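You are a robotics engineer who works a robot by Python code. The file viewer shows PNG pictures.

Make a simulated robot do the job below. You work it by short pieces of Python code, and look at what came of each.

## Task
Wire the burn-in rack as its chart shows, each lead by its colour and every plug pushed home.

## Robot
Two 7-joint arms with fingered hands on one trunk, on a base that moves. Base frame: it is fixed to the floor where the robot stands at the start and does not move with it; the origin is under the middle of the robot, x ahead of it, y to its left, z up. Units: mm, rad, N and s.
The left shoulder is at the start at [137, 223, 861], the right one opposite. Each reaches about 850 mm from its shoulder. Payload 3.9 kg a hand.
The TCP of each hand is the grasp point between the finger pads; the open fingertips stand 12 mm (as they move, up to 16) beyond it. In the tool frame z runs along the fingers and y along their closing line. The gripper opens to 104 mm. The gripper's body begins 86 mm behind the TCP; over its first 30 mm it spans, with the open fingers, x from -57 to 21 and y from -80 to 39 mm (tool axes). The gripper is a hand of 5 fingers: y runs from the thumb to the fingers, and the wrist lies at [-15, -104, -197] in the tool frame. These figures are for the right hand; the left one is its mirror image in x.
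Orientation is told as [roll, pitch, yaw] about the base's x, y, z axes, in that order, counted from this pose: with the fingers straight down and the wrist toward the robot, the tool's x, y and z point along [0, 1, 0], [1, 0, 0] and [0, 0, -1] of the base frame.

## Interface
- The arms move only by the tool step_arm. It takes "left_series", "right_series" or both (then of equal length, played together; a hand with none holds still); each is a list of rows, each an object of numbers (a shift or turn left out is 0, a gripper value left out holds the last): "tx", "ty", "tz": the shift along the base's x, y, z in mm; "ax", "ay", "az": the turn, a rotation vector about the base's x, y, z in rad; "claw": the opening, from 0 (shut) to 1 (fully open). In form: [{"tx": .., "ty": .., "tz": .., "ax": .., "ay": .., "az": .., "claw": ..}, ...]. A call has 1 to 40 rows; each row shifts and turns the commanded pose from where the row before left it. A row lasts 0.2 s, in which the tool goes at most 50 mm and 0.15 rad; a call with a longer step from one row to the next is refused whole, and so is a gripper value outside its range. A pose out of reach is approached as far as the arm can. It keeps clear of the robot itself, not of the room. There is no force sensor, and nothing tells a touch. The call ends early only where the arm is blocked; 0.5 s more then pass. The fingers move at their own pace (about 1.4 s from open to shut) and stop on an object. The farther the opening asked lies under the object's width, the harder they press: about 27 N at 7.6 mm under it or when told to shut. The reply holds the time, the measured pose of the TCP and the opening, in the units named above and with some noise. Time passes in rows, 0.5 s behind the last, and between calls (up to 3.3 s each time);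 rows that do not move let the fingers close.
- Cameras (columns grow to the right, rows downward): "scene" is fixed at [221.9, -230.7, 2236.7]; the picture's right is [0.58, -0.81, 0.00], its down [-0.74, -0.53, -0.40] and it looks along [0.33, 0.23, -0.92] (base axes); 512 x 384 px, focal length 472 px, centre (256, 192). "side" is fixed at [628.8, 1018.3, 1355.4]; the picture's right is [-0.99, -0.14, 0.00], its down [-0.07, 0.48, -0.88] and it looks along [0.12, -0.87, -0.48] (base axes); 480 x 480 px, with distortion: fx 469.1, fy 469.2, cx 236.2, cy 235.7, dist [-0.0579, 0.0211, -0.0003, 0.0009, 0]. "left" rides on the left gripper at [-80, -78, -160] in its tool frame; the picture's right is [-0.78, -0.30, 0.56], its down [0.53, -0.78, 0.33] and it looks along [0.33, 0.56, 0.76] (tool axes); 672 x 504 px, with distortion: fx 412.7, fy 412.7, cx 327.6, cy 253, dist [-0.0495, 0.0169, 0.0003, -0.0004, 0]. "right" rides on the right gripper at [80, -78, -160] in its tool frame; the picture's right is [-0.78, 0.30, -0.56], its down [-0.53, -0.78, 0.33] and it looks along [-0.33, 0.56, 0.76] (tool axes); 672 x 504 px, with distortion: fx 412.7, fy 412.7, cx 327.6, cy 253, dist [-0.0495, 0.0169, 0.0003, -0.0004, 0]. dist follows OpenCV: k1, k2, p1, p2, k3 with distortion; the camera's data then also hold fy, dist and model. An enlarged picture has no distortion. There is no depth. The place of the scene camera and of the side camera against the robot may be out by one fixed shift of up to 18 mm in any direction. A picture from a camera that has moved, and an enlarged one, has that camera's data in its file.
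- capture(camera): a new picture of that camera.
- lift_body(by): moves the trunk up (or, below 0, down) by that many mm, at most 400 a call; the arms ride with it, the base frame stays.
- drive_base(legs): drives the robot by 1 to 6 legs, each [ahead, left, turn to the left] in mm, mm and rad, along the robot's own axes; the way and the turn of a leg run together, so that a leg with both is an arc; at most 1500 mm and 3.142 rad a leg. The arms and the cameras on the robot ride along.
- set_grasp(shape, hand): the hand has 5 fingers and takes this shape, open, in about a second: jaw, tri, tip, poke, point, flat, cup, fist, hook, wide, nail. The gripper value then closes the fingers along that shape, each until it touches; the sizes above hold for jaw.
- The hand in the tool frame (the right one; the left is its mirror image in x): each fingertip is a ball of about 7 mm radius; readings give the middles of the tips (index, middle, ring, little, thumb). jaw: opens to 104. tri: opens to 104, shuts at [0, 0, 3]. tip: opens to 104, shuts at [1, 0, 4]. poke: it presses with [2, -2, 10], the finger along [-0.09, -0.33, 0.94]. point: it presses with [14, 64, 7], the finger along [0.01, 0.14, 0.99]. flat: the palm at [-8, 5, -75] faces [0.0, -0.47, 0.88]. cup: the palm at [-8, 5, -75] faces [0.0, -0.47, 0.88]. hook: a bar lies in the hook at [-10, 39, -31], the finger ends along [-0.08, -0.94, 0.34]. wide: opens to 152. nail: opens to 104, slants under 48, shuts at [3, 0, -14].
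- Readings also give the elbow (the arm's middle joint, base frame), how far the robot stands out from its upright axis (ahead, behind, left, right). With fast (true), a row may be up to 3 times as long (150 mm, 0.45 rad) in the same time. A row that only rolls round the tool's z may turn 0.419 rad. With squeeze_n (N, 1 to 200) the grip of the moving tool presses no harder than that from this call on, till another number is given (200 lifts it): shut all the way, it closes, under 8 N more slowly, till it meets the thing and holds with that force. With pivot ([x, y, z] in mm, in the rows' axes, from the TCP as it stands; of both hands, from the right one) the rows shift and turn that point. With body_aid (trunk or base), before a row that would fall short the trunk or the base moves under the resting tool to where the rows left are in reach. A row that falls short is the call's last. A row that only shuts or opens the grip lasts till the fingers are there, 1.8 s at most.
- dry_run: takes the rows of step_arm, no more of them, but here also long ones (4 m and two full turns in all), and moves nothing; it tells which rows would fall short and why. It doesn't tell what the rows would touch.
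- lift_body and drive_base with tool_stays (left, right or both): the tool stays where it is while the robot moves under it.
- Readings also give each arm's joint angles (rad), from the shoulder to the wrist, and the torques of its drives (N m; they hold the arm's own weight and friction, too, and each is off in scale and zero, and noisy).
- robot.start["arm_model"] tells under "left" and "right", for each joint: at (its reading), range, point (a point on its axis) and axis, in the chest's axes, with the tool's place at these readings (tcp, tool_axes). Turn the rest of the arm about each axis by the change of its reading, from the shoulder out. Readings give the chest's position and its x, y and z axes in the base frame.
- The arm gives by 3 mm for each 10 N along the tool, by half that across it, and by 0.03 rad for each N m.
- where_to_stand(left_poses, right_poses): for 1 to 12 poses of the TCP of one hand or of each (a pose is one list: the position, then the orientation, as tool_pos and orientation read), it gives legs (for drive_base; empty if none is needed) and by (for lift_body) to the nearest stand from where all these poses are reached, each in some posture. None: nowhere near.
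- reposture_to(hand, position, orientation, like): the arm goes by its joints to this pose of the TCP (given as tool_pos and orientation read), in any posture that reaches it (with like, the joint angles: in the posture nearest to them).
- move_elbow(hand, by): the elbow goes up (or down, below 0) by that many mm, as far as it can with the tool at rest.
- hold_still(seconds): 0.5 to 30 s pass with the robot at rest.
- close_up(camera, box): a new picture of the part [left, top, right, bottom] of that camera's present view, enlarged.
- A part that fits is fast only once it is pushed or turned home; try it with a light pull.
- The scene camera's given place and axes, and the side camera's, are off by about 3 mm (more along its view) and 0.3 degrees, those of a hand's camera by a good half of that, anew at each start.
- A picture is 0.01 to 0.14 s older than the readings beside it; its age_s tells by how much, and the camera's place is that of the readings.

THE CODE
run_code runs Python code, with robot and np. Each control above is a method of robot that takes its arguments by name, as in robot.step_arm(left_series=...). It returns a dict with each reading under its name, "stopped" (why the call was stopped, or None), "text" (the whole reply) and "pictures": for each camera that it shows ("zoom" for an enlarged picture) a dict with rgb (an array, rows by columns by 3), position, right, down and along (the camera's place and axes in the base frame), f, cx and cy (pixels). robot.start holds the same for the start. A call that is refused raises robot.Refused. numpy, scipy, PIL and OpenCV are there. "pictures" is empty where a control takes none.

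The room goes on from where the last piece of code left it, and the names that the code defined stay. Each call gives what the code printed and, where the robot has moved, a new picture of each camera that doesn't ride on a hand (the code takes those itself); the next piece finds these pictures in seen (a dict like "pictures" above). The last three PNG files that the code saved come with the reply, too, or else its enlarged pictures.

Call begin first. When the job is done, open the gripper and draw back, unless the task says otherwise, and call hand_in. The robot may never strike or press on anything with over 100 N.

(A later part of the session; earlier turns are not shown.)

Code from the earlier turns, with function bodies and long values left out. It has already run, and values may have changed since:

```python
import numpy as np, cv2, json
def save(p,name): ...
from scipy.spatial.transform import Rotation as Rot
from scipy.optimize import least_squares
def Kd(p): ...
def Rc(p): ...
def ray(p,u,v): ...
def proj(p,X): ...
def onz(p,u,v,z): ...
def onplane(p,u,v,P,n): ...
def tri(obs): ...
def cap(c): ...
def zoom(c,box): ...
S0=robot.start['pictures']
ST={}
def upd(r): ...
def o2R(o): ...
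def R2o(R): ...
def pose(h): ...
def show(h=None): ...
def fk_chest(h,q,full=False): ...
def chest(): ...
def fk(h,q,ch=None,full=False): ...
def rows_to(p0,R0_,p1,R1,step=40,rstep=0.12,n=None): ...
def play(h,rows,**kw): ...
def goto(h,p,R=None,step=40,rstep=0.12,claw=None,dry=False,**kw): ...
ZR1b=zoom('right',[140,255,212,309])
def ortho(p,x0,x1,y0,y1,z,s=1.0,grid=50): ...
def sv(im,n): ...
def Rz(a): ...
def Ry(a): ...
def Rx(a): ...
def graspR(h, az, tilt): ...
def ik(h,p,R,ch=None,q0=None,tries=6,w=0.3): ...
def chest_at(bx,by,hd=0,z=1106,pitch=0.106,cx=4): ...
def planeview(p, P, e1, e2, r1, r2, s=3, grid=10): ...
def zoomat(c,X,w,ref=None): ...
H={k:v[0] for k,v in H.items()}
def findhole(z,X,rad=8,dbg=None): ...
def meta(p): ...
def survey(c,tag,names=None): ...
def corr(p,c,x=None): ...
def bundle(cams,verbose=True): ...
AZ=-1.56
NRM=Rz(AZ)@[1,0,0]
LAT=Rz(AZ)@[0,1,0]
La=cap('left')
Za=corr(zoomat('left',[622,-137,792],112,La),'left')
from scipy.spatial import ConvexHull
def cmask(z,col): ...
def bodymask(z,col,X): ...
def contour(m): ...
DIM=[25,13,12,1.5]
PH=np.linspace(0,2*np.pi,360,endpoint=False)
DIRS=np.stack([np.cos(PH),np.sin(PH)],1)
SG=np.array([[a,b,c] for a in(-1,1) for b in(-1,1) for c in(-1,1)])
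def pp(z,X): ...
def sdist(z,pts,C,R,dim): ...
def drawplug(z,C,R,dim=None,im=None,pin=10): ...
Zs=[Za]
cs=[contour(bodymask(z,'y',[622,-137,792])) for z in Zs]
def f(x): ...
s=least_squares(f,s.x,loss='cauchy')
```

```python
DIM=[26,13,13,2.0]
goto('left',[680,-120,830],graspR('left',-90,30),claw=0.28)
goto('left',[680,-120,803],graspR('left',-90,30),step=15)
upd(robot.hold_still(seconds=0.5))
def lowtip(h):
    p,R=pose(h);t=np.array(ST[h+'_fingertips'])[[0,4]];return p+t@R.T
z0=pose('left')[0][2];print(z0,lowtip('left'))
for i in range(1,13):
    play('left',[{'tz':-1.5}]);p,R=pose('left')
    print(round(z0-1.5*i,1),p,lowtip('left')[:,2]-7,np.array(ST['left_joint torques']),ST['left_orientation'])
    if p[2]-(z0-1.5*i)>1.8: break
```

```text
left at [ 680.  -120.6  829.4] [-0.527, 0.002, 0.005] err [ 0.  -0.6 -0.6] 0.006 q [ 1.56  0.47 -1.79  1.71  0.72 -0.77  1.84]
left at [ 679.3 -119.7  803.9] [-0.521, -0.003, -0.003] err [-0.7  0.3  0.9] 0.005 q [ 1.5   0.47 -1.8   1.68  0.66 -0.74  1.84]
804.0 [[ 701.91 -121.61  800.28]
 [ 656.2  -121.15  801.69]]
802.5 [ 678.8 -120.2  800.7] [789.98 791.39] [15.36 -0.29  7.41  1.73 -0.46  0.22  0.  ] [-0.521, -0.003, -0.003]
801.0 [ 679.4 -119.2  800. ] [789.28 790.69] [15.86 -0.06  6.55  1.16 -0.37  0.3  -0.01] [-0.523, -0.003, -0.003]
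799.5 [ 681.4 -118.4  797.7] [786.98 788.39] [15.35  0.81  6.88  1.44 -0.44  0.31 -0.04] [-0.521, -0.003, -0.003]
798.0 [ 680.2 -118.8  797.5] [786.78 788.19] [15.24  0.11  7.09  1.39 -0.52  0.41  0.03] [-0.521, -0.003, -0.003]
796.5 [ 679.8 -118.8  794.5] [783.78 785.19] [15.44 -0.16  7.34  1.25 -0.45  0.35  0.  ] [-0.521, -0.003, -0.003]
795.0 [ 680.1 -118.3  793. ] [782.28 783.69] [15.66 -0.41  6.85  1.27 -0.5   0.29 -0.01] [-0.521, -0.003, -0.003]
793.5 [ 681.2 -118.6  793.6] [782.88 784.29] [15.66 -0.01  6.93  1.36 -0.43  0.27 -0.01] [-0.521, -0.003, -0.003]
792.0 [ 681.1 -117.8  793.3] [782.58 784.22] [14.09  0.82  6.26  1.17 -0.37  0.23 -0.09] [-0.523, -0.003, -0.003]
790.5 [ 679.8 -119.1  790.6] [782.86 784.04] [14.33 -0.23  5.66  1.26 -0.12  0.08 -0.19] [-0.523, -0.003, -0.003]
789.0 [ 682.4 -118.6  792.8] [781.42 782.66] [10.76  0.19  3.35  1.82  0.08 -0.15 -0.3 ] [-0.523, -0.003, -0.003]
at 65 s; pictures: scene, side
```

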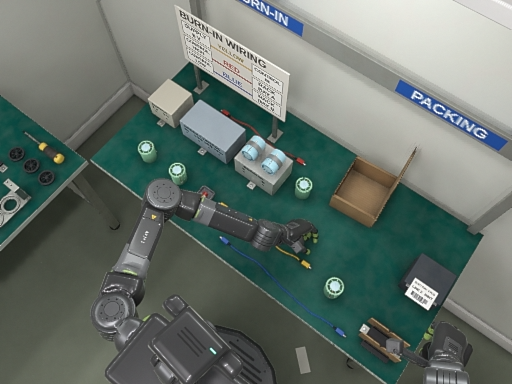

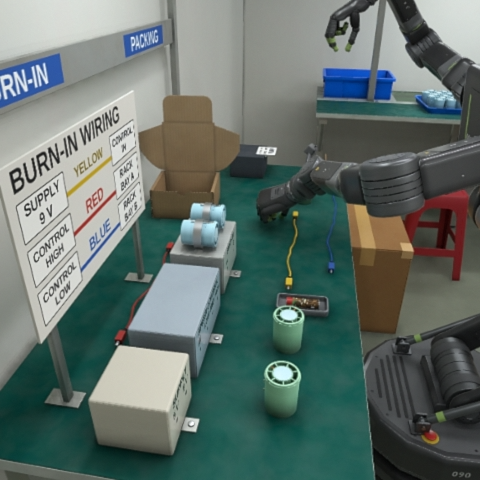

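```python
play('left',[{'tz':4},{'tz':15},{'tz':15}])
ZT=782.5;ZP=789.0
def fitflat(z,col,X0,az0,roll=False,zc=ZP):
    c=contour(bodymask(z,col,X0));best=None
    m=c.mean(0);X=onz(z,m[0],m[1],zc)
    for da in (0,-25,25):
        def f(x): return sdist(z,c,np.array([x[0],x[1],zc]),Rz(x[2]),DIM)
        s=least_squares(f,[X[0],X[1],az0+da],loss='soft_l1',f_scale=0.5);s=least_squares(f,s.x,loss='cauchy',f_scale=0.25)
        if best is None or s.cost<best.cost: best=s
    C=np.array([best.x[0],best.x[1],zc]);return C,best.x[2],np.median(abs(best.fun))
def look(h,col,X0,az0,name='a.png',w=112):
    z=corr(zoomat(h,X0,w),h);C,az,e=fitflat(z,col,X0,az0);sv(drawplug(z,C,Rz(az)),name);print('plug',C,round(az,1),'res',round(e,2));return C,az
C=np.array([622,-139,ZP]);az=-91
goto('left',C+Rz(az)@[-22,0,40],graspR('left',az,30))
C,az=look('left','y',C,az,'a.png')
goto('left',C+Rz(az)@[-4.4,0,22],graspR('left',az,30),step=20)
C,az=look('left','y',C,az,'b.png')
print(lowtip('left'))
```

```text
left at [ 621.9 -114.9  828.9] [-0.521, -0.003, -0.016] err [-0.48  2.1  -0.1 ] 0.004 q [ 1.53  0.55 -1.79  1.93  0.6  -0.89  1.95]
plug [ 620.18 -138.68  789.  ] -91.0 res 0.12
left at [ 619.7 -134.4  810.8] [-0.523, 0.006, -0.016] err [-0.56 -0.12 -0.2 ] 0.006 q [ 1.49  0.49 -1.79  1.89  0.56 -0.89  1.97]
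plug [ 621.48 -136.83  789.  ] -90.9 res 0.13
[[ 641.74 -136.85  806.22]
 [ 596.36 -135.93  808.23]]
at 68 s; pictures: scene, side, a.png, b.png
```

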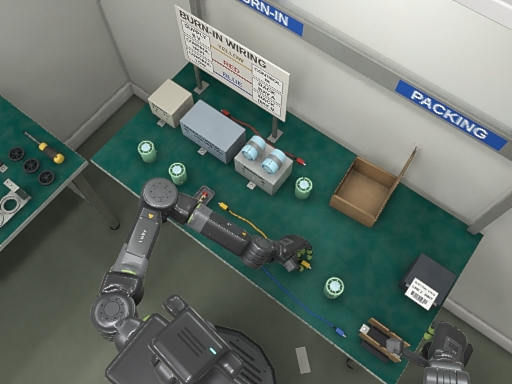

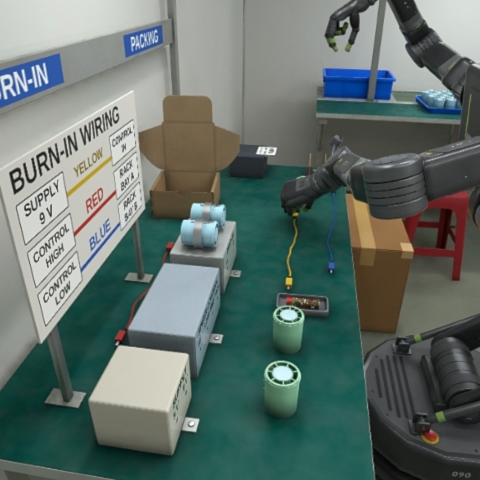

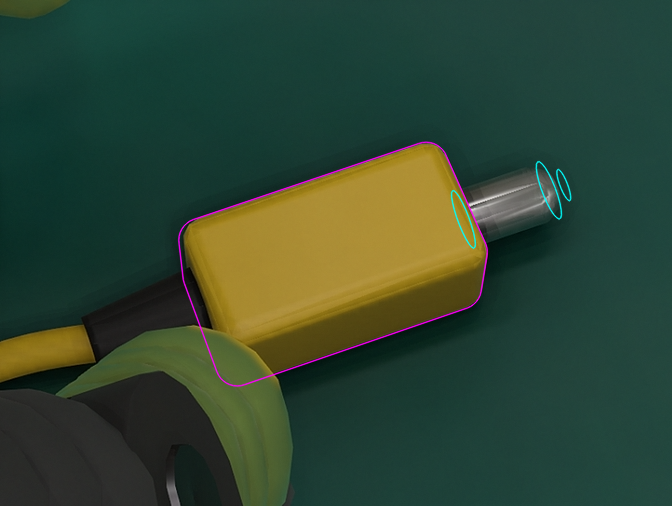

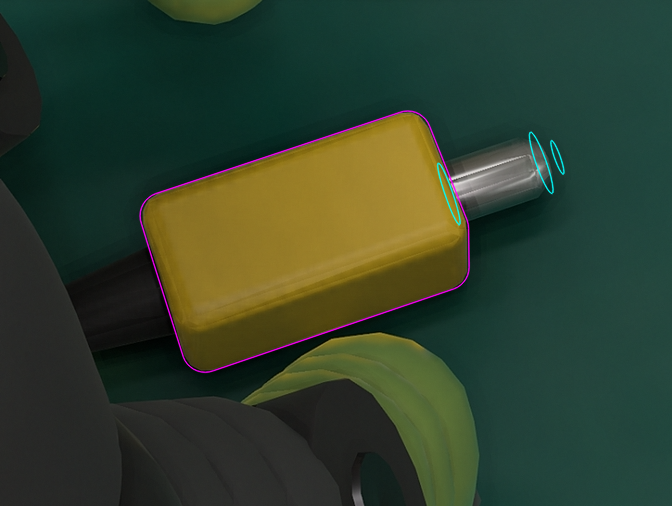

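```python
DIM=[25.7,12.8,12.8,2.0]
d=(C+Rz(az)@[-2,0,0])-lowtip('left').mean(0)
play('left',[{'tx':d[0],'ty':d[1],'tz':-6},{'tz':-6},{'tz':-5}])
print(pose('left')[0],ST['left_joint torques'],lowtip('left'))
C,az=look('left','y',C,az,'a.png')
play('left',[{'claw':0.0}],squeeze_n=25)
upd(robot.hold_still(seconds=0.5))
print(pose('left')[0],ST['left_opening'],ST['left_joint torques'],lowtip('left'),ST['left_fingertips'])
C,az=look('left','y',C,az,'b.png',w=140)
```

```text
[ 623.3 -133.4  794.7] [14.06, 0.1, 6.68, 1.9, -0.62, 0.24, 0.03] [[ 645.33 -135.88  790.1 ]
 [ 599.95 -134.91  792.15]]
plug [ 619.74 -137.1   789.  ] -91.2 res 0.1
[ 623.3 -133.3  794.7] 7.0 [14.57, 0.1, 6.68, 2.06, -0.54, 0.16, 0.04] [[ 631.24 -136.51  792.29]
 [ 610.19 -133.21  792.41]] [[-1.5, 8.0, 3.6], [8.0, -3.3, -54.3], [25.3, -7.6, -61.9], [36.0, -6.5, -67.5], [1.1, -13.1, 2.1]]
plug [ 618.8  -136.81  789.  ] -95.9 res 0.1
at 70 s; pictures: scene, side, a.png, b.png
```

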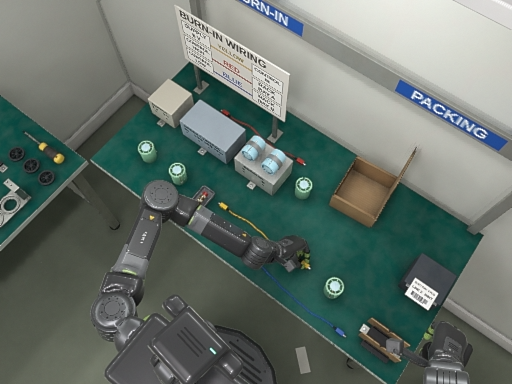

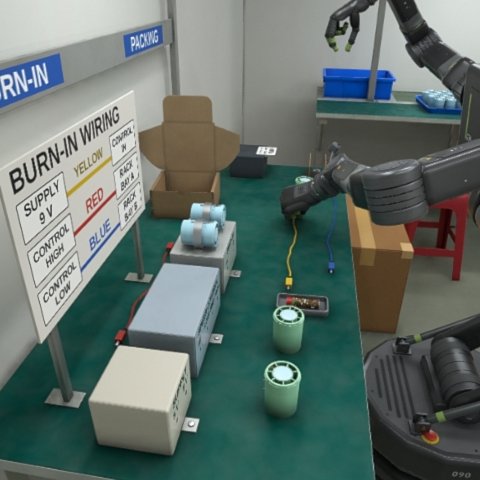

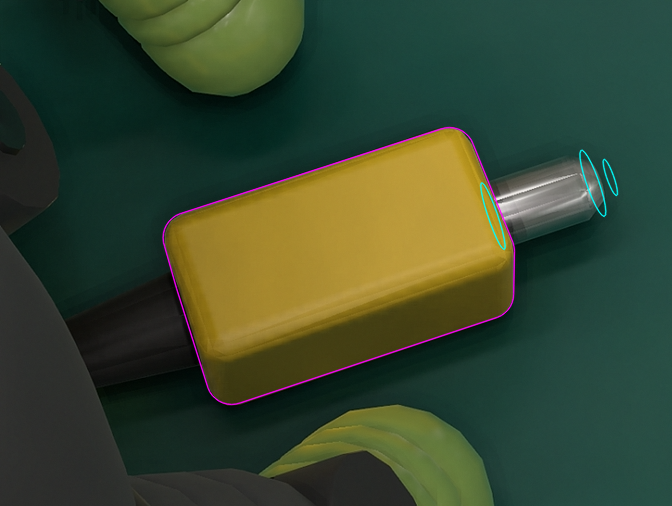

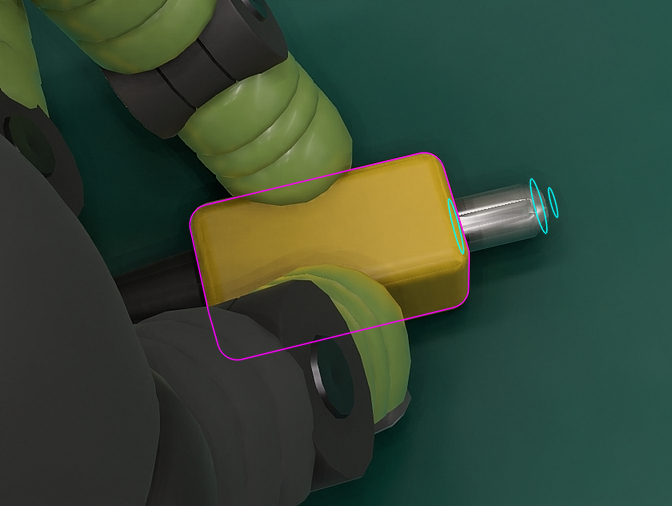

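```python
play('left',[{'claw':0.22}])
C,az=look('left','y',C,az,'a.png',w=140)
print(lowtip('left'))
play('left',[{'tx':-1.5,'tz':-2.5}])
print(pose('left')[0],ST['left_joint torques'],lowtip('left'))
play('left',[{'claw':0.0}],squeeze_n=25)
upd(robot.hold_still(seconds=0.5))
print(pose('left')[0],ST['left_opening'],ST['left_joint torques'],lowtip('left'),ST['left_fingertips'])
C,az=look('left','y',C,az,'b.png',w=140)
p0,_=pose('left')
play('left',[{'tz':5},{'tz':8},{'tz':12},{'tz':15}])
print(pose('left')[0],ST['left_opening'],ST['left_fingertips'])
z=corr(zoomat('left',C+pose('left')[0]-p0,140),'left');sv(drawplug(z,C+pose('left')[0]-p0,Rz(az)),'c.png')
```

```text
plug [ 618.79 -136.98  789.  ] -94.4 res 0.07
[[ 641.34 -136.13  790.81]
 [ 603.58 -134.1   792.83]]
[ 621.7 -132.1  792. ] [12.95, 0.79, 5.58, 1.72, -0.22, 0.11, -0.18] [[ 639.65 -134.85  788.05]
 [ 603.37 -133.16  789.38]]
[ 621.4 -132.3  791.5] 5.7 [13.06, 0.15, 5.87, 1.17, -0.54, -0.12, -0.06] [[ 629.23 -135.64  789.26]
 [ 607.54 -134.91  789.54]] [[-1.7, 7.9, 3.5], [9.5, -3.5, -51.1], [25.5, -7.4, -59.2], [35.9, -8.4, -64.6], [-1.4, -13.8, 3.2]]
plug [ 618.26 -138.29  789.  ] -95.0 res 0.1
[ 621.1 -134.   831.2] 6.0 [[-3.4, 9.2, 3.6], [9.2, -1.7, -58.9], [24.7, -5.2, -65.4], [37.1, -5.6, -70.9], [-0.2, -13.5, 3.6]]
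at 75 s; pictures: scene, side, a.png, b.png, c.png
```

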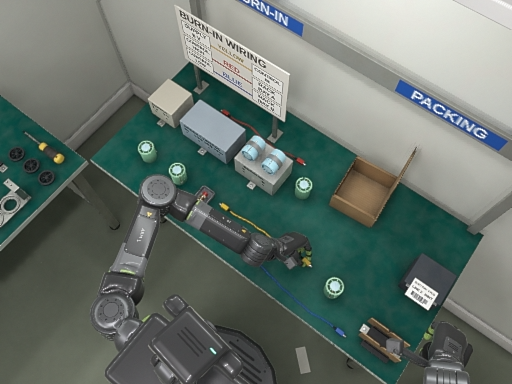

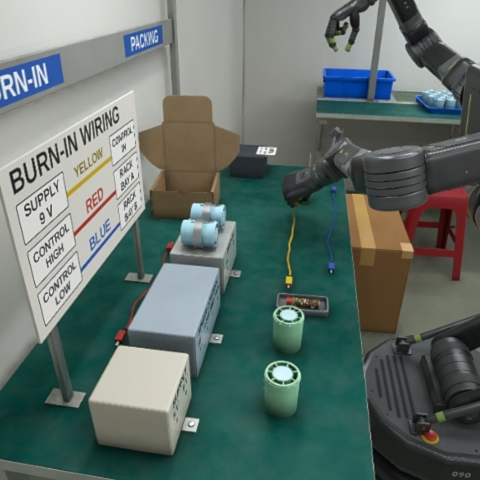

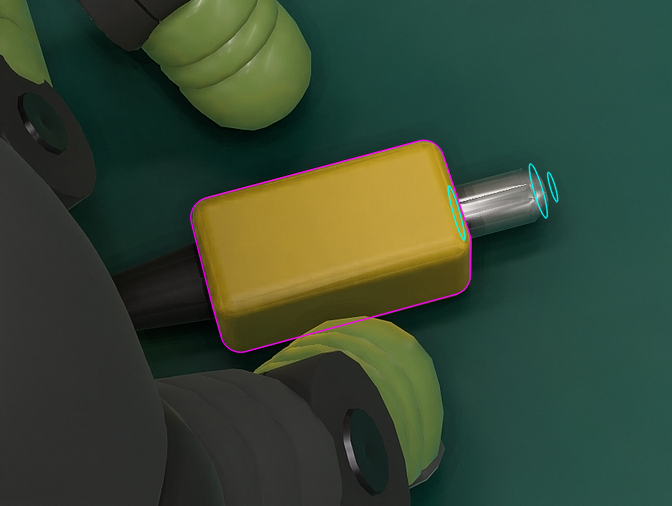

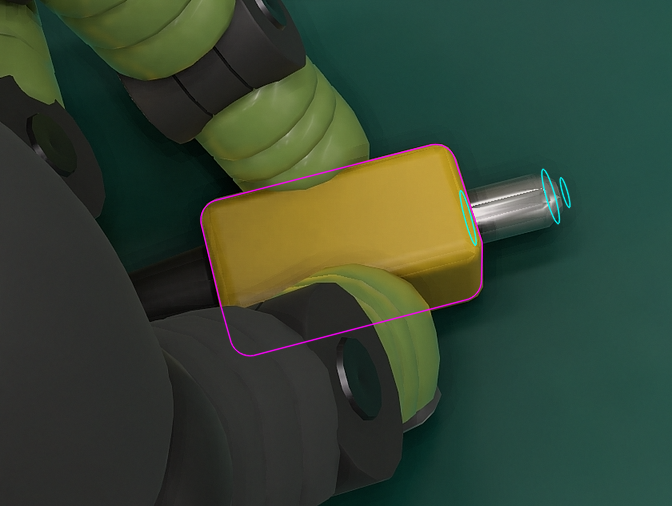

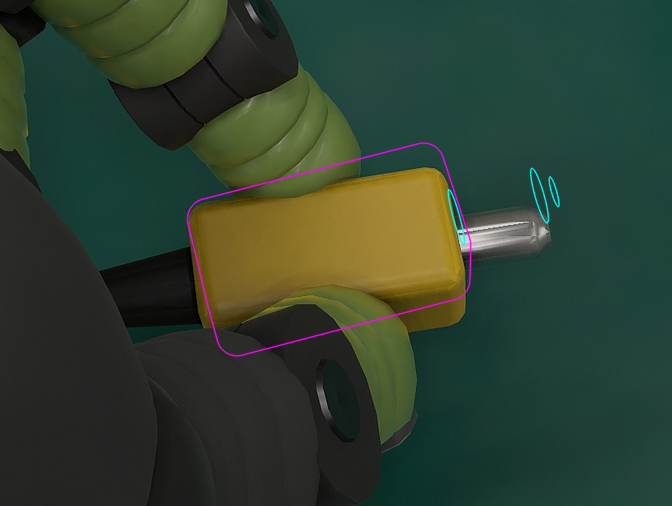

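```python
Cg=C+pose('left')[0]-p0
z1=z
upd(robot.hold_still(seconds=4))
z2=corr(zoomat('left',Cg,140),'left');sv(drawplug(z2,Cg,Rz(az)),'a.png')
print(ST['left_opening'],ST['left_fingertips'])
zs=zoomat('side',Cg,80,S0['side']);save(zs,'b.png')
zc=zoomat('scene',Cg,86,S0['scene']);save(zc,'c.png')
```

```text
6.1 [[-3.4, 9.2, 3.6], [9.2, -1.7, -58.9], [24.0, -3.8, -66.6], [37.1, -5.6, -70.9], [-3.2, -13.3, 2.0]]
at 79 s; pictures: scene, side, a.png, b.png, c.png
```

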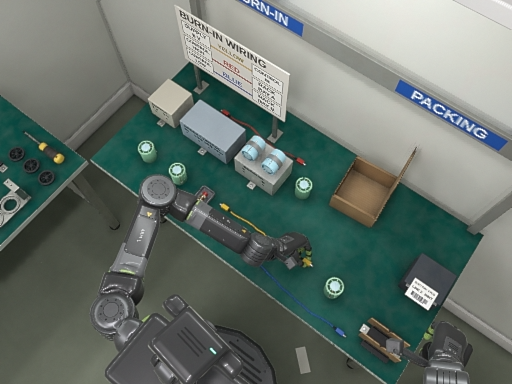

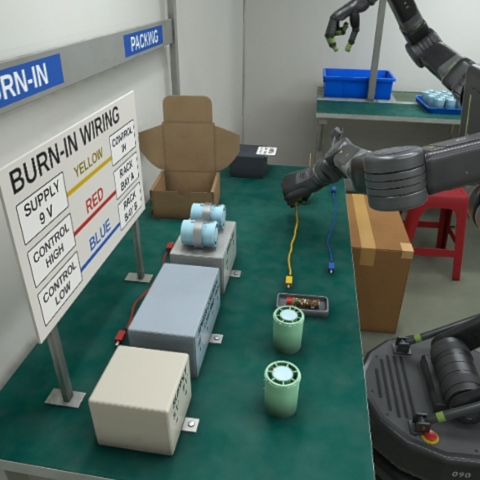

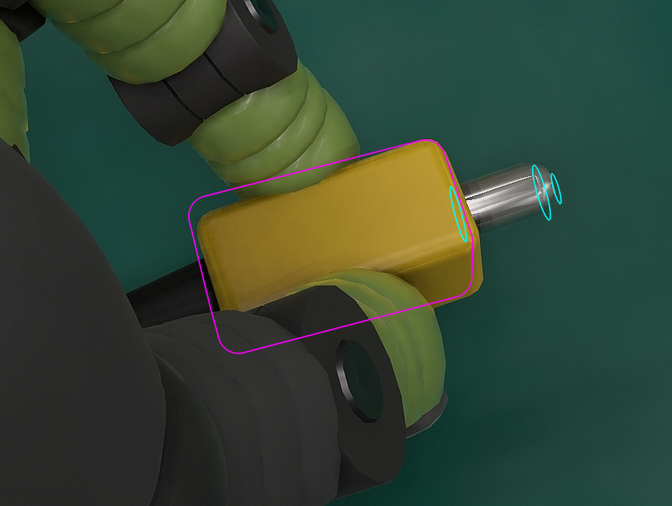

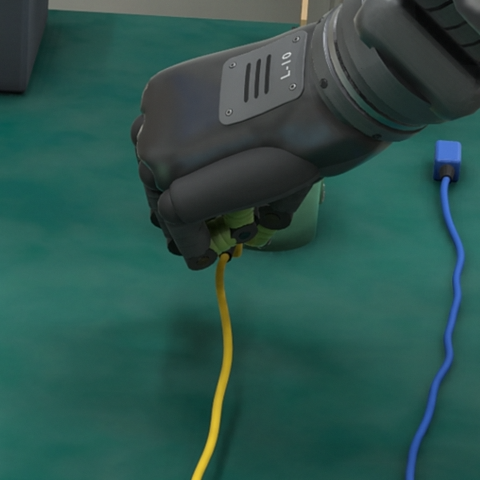

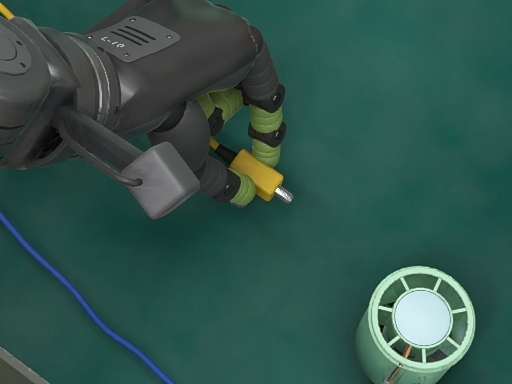

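```python
def Rp(a): return Rz(a[0])@Ry(-a[1])@Rx(a[2])   # azimuth, elevation, roll
def fit6(zs,col,C0,a0,sig=(6,15),free=(1.0,)):
    cs=[contour(bodymask(z,col,C0)) for z in zs];n=len(zs)
    def off(x,i): return Rc(zs[i])[:,:2]@x[4+2*i:6+2*i] if i else np.zeros(3)
    def f(x,sc):
        out=[]
        for i,(z,c) in enumerate(zip(zs,cs)):
            d=sdist(z,c,x[:3]+off(x,i),Rp(x[3:6]),DIM)/sc
            out.append(np.where(d>0,np.sign(d)*np.sqrt(2*(np.sqrt(1+d*d)-1)),d/np.sqrt(1+d*d)))
        return np.concatenate(out+[(x[:3]-C0)/sig[0],(x[3:6]-a0)/sig[1],x[6:]/free[0]])
    x=np.r_[C0,a0,np.zeros(2*n-2)]
    for sc in (1.5,0.6,0.25,0.15): s=least_squares(f,x,args=(sc,));x=s.x
    return x[:3],x[3:6],[x[:3]+off(x,i) for i in range(n)],s.cost
ims=[]
for i in range(6):
    upd(robot.hold_still(seconds=1.5))
    z=corr(zoomat('left',Cg,140),'left');Cf,a,_,e=fit6([z],'y',Cg,np.array([az,0,0]))
    print(ST['left_opening'],ST['left_fingertips'][0],ST['left_fingertips'][4],Cf,a,round(e,1))
    ims.append(cv2.resize(drawplug(z,Cf,Rp(a)),None,fx=0.6,fy=0.6,interpolation=cv2.INTER_AREA))
sv(np.vstack([np.hstack(ims[:3]),np.hstack(ims[3:])]),'a.png')
```

```text
6.1 [-3.4, 9.2, 3.6] [-3.2, -13.3, 2.0] [ 617.6  -140.62  827.21] [-91.31   1.53  -2.76] 41.9
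5.6 [-3.4, 9.2, 3.6] [-1.4, -13.5, 3.3] [ 617.62 -140.28  826.68] [-93.58   1.52  -0.04] 34.6
5.2 [-3.4, 9.2, 3.6] [-1.4, -13.5, 3.3] [ 617.58 -140.25  826.72] [-93.7    1.44  -0.25] 42.2
5.1 [-3.4, 9.2, 3.6] [-2.7, -13.6, 3.4] [ 617.75 -140.65  826.73] [-92.25   2.19  -1.5 ] 42.8
5.1 [-3.4, 9.2, 3.6] [-2.7, -13.6, 3.4] [ 617.76 -140.64  826.74] [-92.25   2.04  -1.26] 42.6
5.1 [-3.4, 9.2, 3.6] [-2.7, -13.6, 3.4] [ 617.67 -140.58  826.98] [-92.11   1.63  -1.26] 43.4
at 89 s; pictures: scene, side, a.png
```

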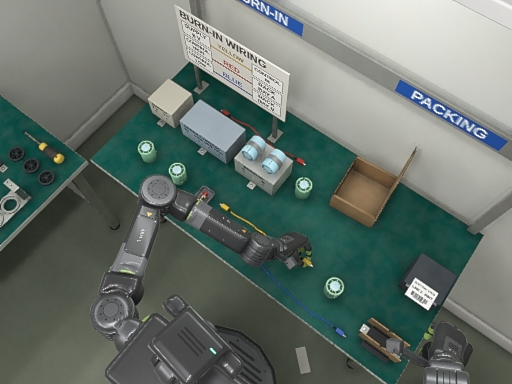

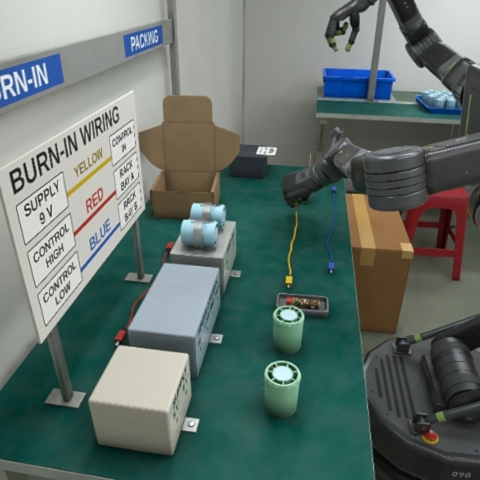

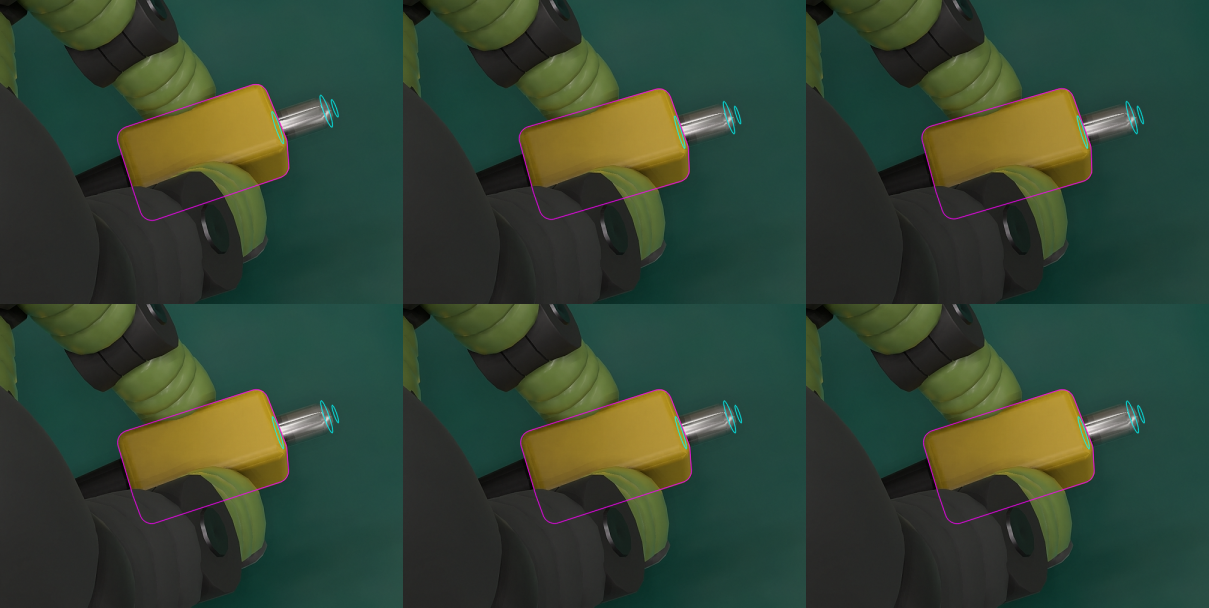

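```python
def held(h,C,R):
    p,Rt=pose(h);return Rt.T@(C-p),Rt.T@R
G=held('left',Cf,Rp(a));print(G[0])
def plugpose(h,G):
    p,Rt=pose(h);return p+Rt@G[0],Rt@G[1]
def path(h,wps,step=25,rstep=0.1,dry=False,**kw):
    p0,R0_=pose(h);rows=[]
    for p,R in wps:
        R=R0_ if R is None else R;rows+=rows_to(p0,R0_,p,R,step,rstep);p0,R0_=np.array(p,float),R
    if dry:
        r=robot.dry_run(**{h+'_series':[{k:float(v) for k,v in x.items()} for x in rows[:40]]}); print(len(rows),r['text']); return r
    r=play(h,rows,**kw);p2,R2=pose(h)
    print(h,'at',p2,'err',p2-p0,round(Rot.from_matrix(R2@R0_.T).magnitude(),3),'q',np.array(ST[h+'_joint angles']),'open',ST[h+'_opening']);return r
wps=[([625,-100,900],None),([635,-10,1000],graspR('left',-80,30)),([650,100,1070],graspR('left',-70,30))]
path('left',wps+[([690,170,1170],graspR('left',-60,30))],dry=True)
path('left',wps)
save(zoom('side',[150,60,400,310]),'a.png')
```

```text
[-3.73 -3.63  6.81]
22 every row is in reach
left fingertips at the last pose, as now bent (base frame): [[701.0, 170.0, 1169.0], [670.0, 201.0, 1217.0], [660.0, 216.0, 1215.0], [652.0, 225.0, 1213.0], [681.0, 160.0, 1170.0]]
left at [ 649.5   99.  1071.7] err [-0.5 -1.   1.7] 0.009 q [ 2.02  1.06 -1.59  2.02  1.3  -1.16  1.58] open 4.2
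at 93 s; pictures: scene, side, a.png
```

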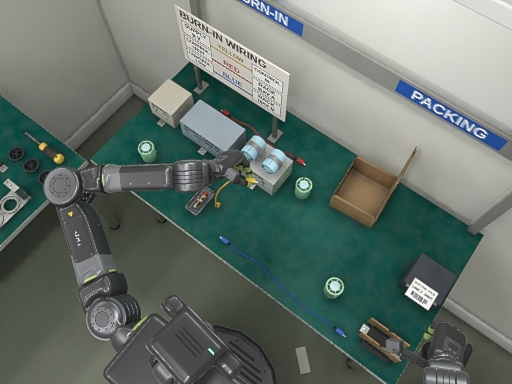

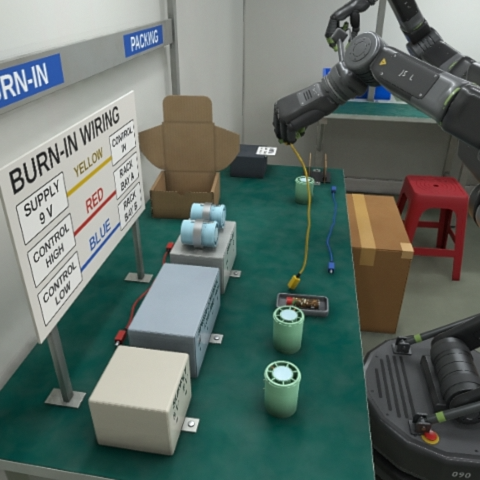

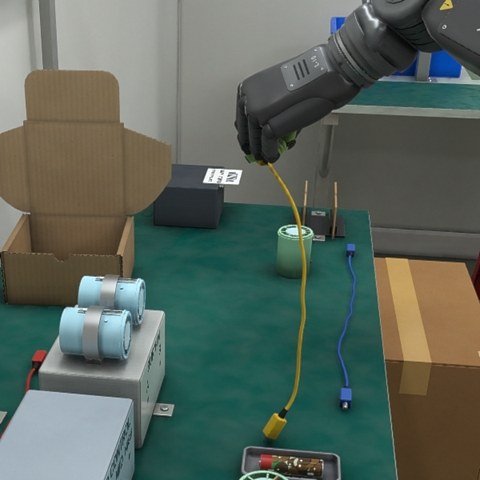

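```python
path('left',[([665,110,1130],None),([780,240,1135],graspR('left',0,30))],step=20,rstep=0.08)
upd(robot.hold_still(seconds=1.5))
def R2a(R):
    e=Rot.from_matrix(R).as_euler('ZYX',degrees=True);return np.array([e[0],-e[1],e[2]])
def regrip_est(h,col,G,name='a.png',extra=(),w=140):
    C0,R0_=plugpose(h,G);z=corr(zoomat(h,C0,w),h)
    zs=[z]+list(extra);Cf,a,Cs,e=fit6(zs,col,C0,R2a(R0_))
    ims=[drawplug(q,c,Rp(a)) for q,c in zip(zs,Cs)]
    hh=ims[0].shape[0];sv(np.hstack([cv2.resize(i,None,fx=hh/i.shape[0],fy=hh/i.shape[0]) for i in ims]),name)
    G=held(h,Cf,Rp(a));print('held',Cf,a,'in tool',G[0],'cost',round(e,1),'open',ST[h+'_opening']);return G
G=regrip_est('left','y',G)
save(zoom('side',[130,60,380,310]),'b.png')
save(zoom('scene',[150,90,310,240]),'c.png')
```

```text
left at [ 782.8  239.3 1133.5] err [ 2.8 -0.7 -1.5] 0.004 q [ 2.14  0.6  -1.76  1.26  1.09 -1.76  2.24] open 4.9
held [ 786.72  236.76 1129.71] [-2.54  1.54 -0.64] in tool [-1.01 -2.67  5.29] cost 36.2 open 4.9
at 101 s; pictures: scene, side, a.png, b.png, c.png
```

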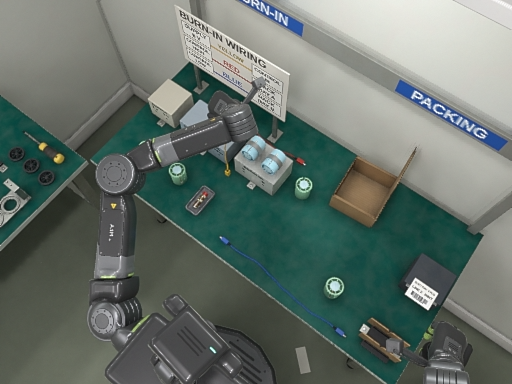

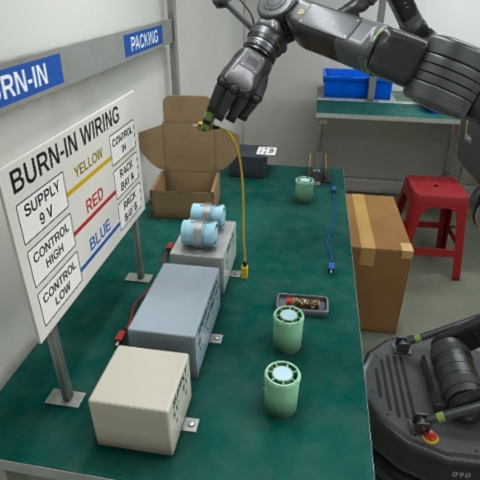

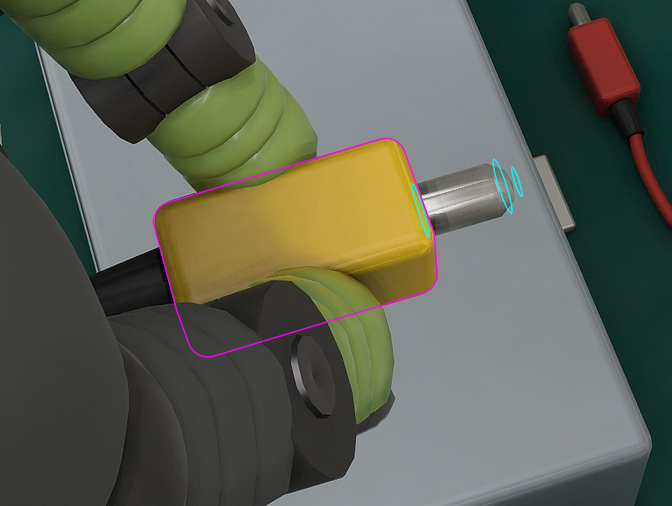

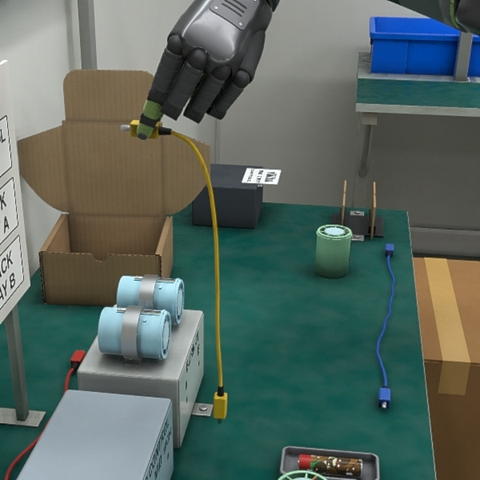

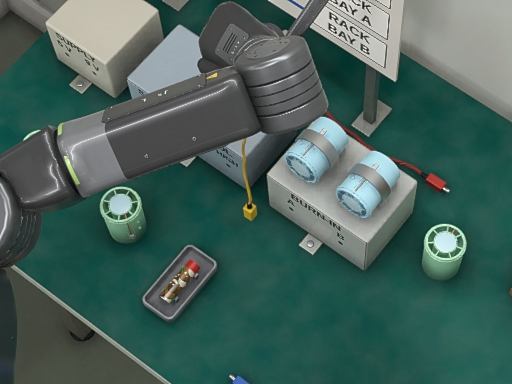

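```python
Rg=graspR('left',0,30)
path('left',[([765,225,1118],Rg),([762,260,1098],Rg),([758,340,1050],Rg),([750,420,985],Rg)],step=15)
save(zoom('side',[130,160,380,410]),'a.png')
path('left',[([742,490,915],Rg),([735,530,880],Rg)],step=15)
save(zoom('side',[130,220,380,470]),'b.png')
save(cap('left'),'c.png')
```

```text
left at [748.2 422.3 983.9] err [-1.8  2.3 -1.1] 0.004 q [ 1.95  1.04 -1.86  1.43  0.92 -1.39  2.2 ] open 4.7
left at [734.9 529.2 881.5] err [-0.1 -0.8  1.5] 0.002 q [ 1.77  1.13 -1.96  1.21  0.9  -1.01  2.15] open 4.7
at 109 s; pictures: scene, side, a.png, b.png, c.png
```

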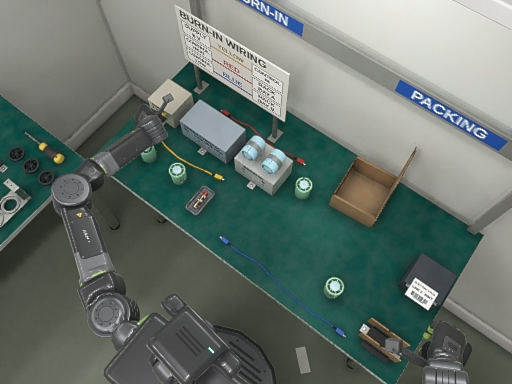

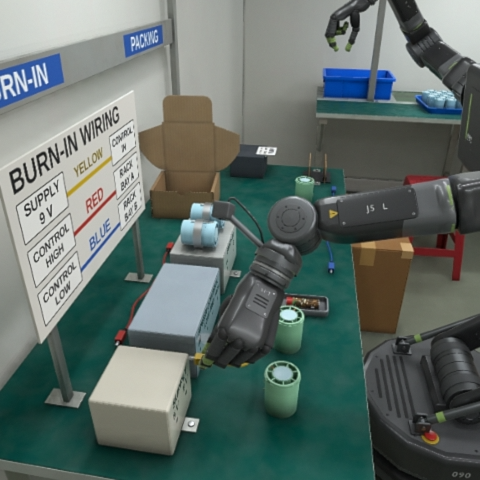

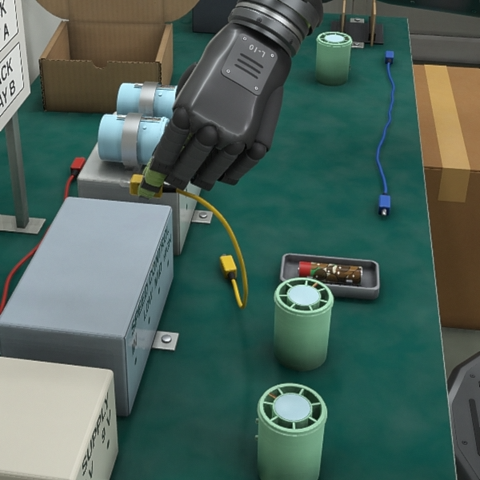

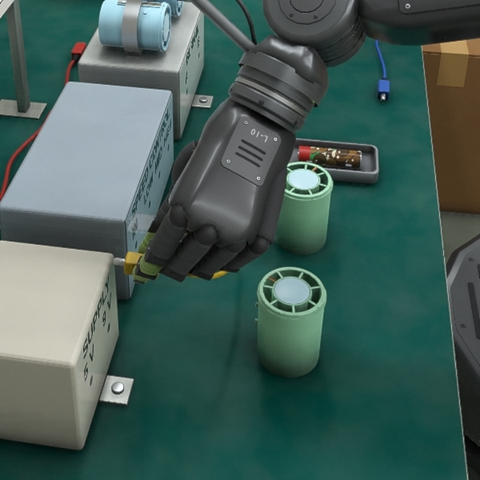

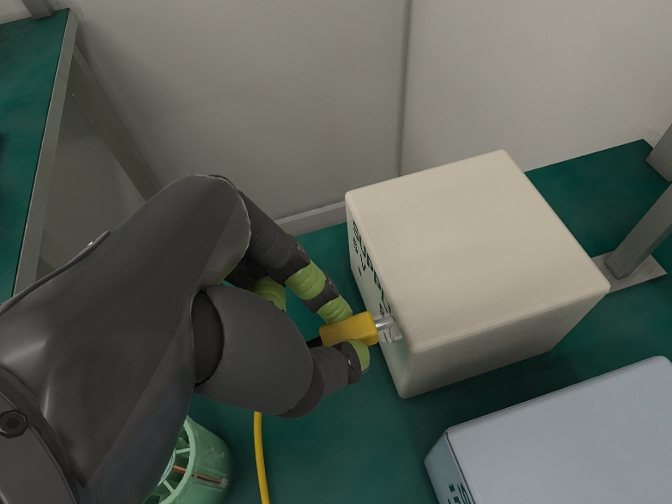

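```python
TIP=22.3
def place_plug(h,G,tip,a,**kw):
    R=Rp(a);C=np.array(tip)-R@[TIP,0,0];Rt=R@G[1].T;return C-Rt@G[0],Rt
p,Rt=place_plug('left',G,H['9V']-8*NRM,[AZ,0,R2a(plugpose('left',G)[1])[2]]);print(p,R2o(Rt))
path('left',[(p+[0,0,45],Rt),(p,Rt)],step=12)
upd(robot.hold_still(seconds=1.0))
zs=zoomat('side',H['9V']-15*NRM,80,S0['side'])
G=regrip_est('left','y',G)
zl=corr(zoomat('left',H['9V']-10*NRM,112),'left')
def mark(z,X,im=None,c=(255,0,0)):
    im=np.asarray(z['rgb']).astype(np.uint8).copy() if im is None else im
    t=np.linspace(0,2*np.pi,30);uv,_=pp(z,X+3.4*(np.outer(np.cos(t),LAT)+np.outer(np.sin(t),[0,0,1])))
    cv2.polylines(im,[(uv*16).astype(np.int32)],True,c,1,cv2.LINE_AA,4);return im
sv(mark(zl,H['9V']),'b.png');sv(mark(zs,H['9V']),'c.png')
```

```text
[731.98 544.03 823.41] [-0.5   0.    1.59]
left at [731.2 544.  821.3] err [-0.78 -0.03 -2.11] 0.003 q [ 1.63  1.07 -1.95  1.08  0.89 -0.92  2.19] open 4.7
held [737.2  541.31 816.82] [-0.15 -0.09 -1.88] in tool [-2.97 -2.68  6.82] cost 42.1 open 4.7
at 112 s; pictures: scene, side, a.png, b.png, c.png
```

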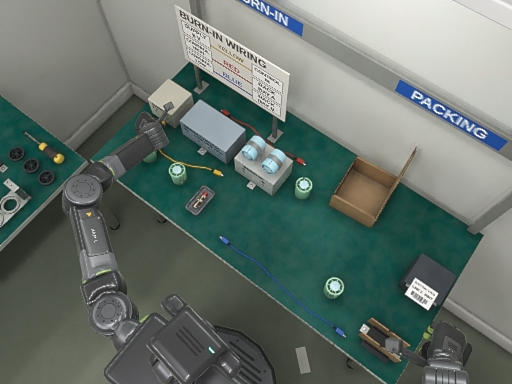

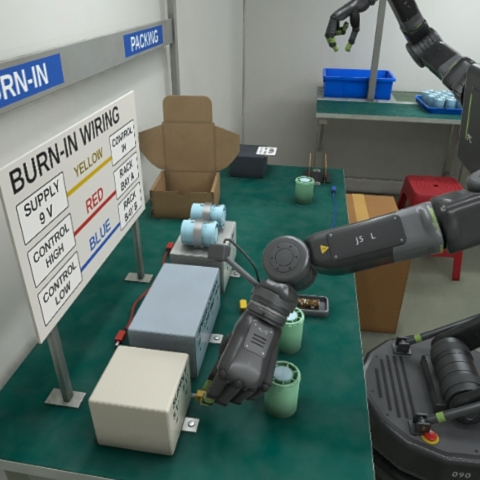

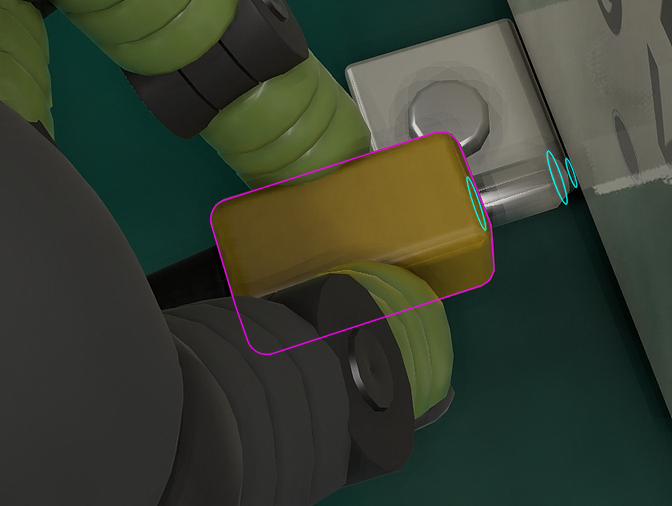

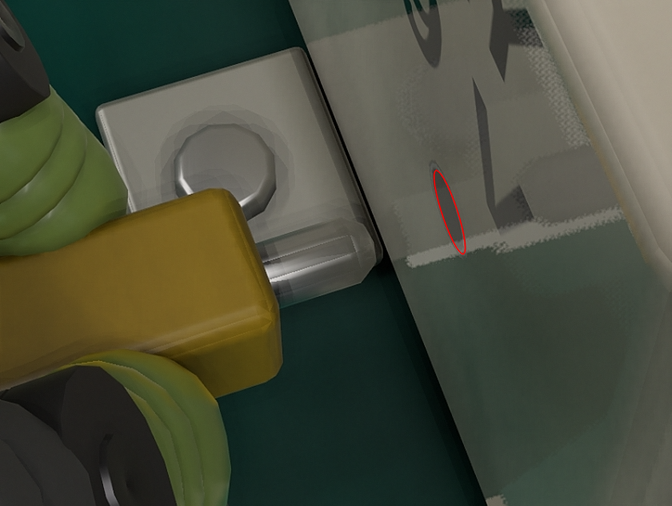

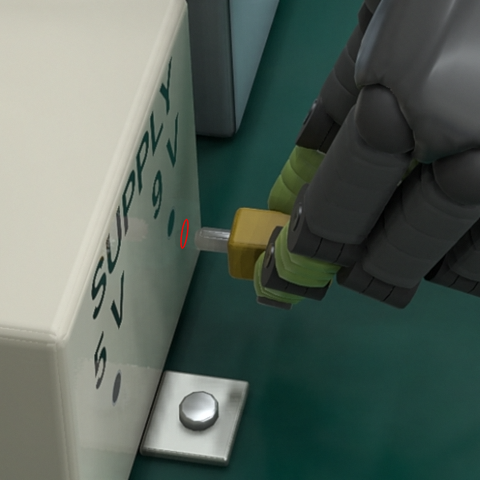

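```python
def crop(z,c,half,k,gamma=0.7,tick=10):
    im=np.asarray(z['rgb'] if isinstance(z,dict) else z).astype(np.float32);u0,v0=int(c[0]-half[0]),int(c[1]-half[1])
    M=np.array([[k,0,-u0*k],[0,k,-v0*k]],float);o=cv2.warpAffine(im,M,(int(2*half[0]*k),int(2*half[1]*k)),flags=cv2.INTER_CUBIC)
    lo,hi=np.percentile(o,0.5),np.percentile(o,99.7);o=(np.clip((o-lo)/(hi-lo),0,1)**gamma*255).astype(np.uint8)
    for u in range(-(-u0//tick)*tick,u0+2*half[0],tick):
        x=int((u-u0)*k);cv2.line(o,(x,0),(x,6),(255,255,0),1);cv2.putText(o,str(u),(x-10,17),0,0.36,(255,255,0),1)
        for v in range(-(-v0//tick)*tick,v0+2*half[1],tick): o[int((v-v0)*k),x]=(255,0,0);o[min(o.shape[0]-1,int((v-v0)*k)+1),x]=(255,0,0)
    for v in range(-(-v0//tick)*tick,v0+2*half[1],tick):
        y=int((v-v0)*k);cv2.line(o,(0,y),(6,y),(255,255,0),1);cv2.putText(o,str(v),(8,y+4),0,0.36,(255,255,0),1)
    return o
def rel(X,views):
    # views: (picture, hole uv, tip uv); returns hole - tip along (normal, lateral, up)
    A=[];b=[]
    for z,uh,ut in views:
        o,rh=ray(z,*uh);_,rt=ray(z,*ut);Hh=o+rh*np.linalg.norm(np.array(X)-o)
        M=np.eye(3)-np.outer(rt,rt);A.append(M);b.append(M@(Hh-o))
    A=np.vstack(A);b=np.concatenate(b);D=np.linalg.lstsq(A,b,rcond=None)[0]
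    print('hole-tip n,lat,z',np.array([D@NRM,D@LAT,D[2]]),'res',round(np.linalg.norm(A@D-b),2));return D
sv(crop(zl,(370,230),(130,90),3,tick=20),'a.png');sv(crop(zs,(205,235),(55,45),7),'b.png')
```

```text
at 112 s; pictures: a.png, b.png
```

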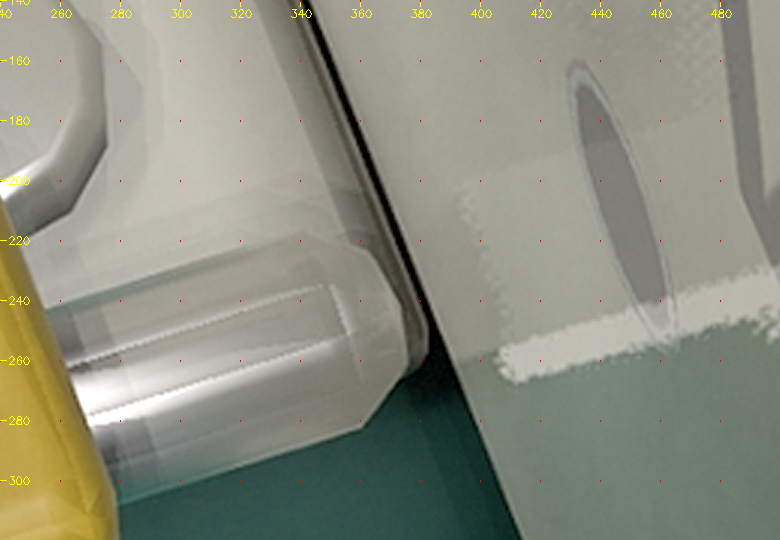

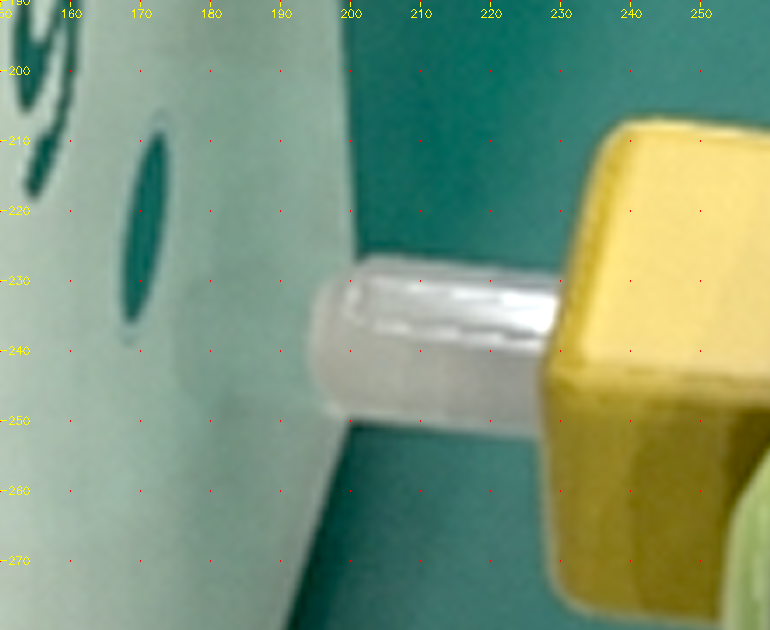

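```python
D=rel(H['9V'],[(zl,(447.5,208),(368.5,243.5)),(zs,(170.5,222.3),(195.5,237.6))])
def shift(h,d,n=1,**kw):
    d=np.array(d,float)/n;return play(h,[{'tx':d[0],'ty':d[1],'tz':d[2]}]*n,**kw)
shift('left',D-2.5*NRM,2);upd(robot.hold_still(seconds=0.7))
def two(name,h='left',c2='side',off=(0,0)):
    global zl,zs
    zl=corr(zoomat(h,H[name]-8*NRM,112),h);zs=corr(zoomat(c2,H[name]-8*NRM,80 if c2=='side' else 112),c2)
    ul=proj(zl,H[name]-5*NRM)[0];us=proj(zs,H[name]-5*NRM)[0]+off
    sv(crop(zl,ul,(130,90),3,tick=20),'a.png');sv(crop(zs,us,(55,45),7) if c2=='side' else crop(zs,us,(100,75),4,tick=20),'b.png')
    print(pose(h)[0],ST[h+'_joint torques'],ST[h+'_opening'])
two('9V',off=(-14,-12))
```

```text
hole-tip n,lat,z [ 6.36 -0.54  3.65] res 0.07
[736.1 542.6 827.6] [13.01, 1.05, 4.88, -0.83, -0.6, 0.02, -0.07] 4.8
at 113 s; pictures: scene, side, a.png, b.png
```

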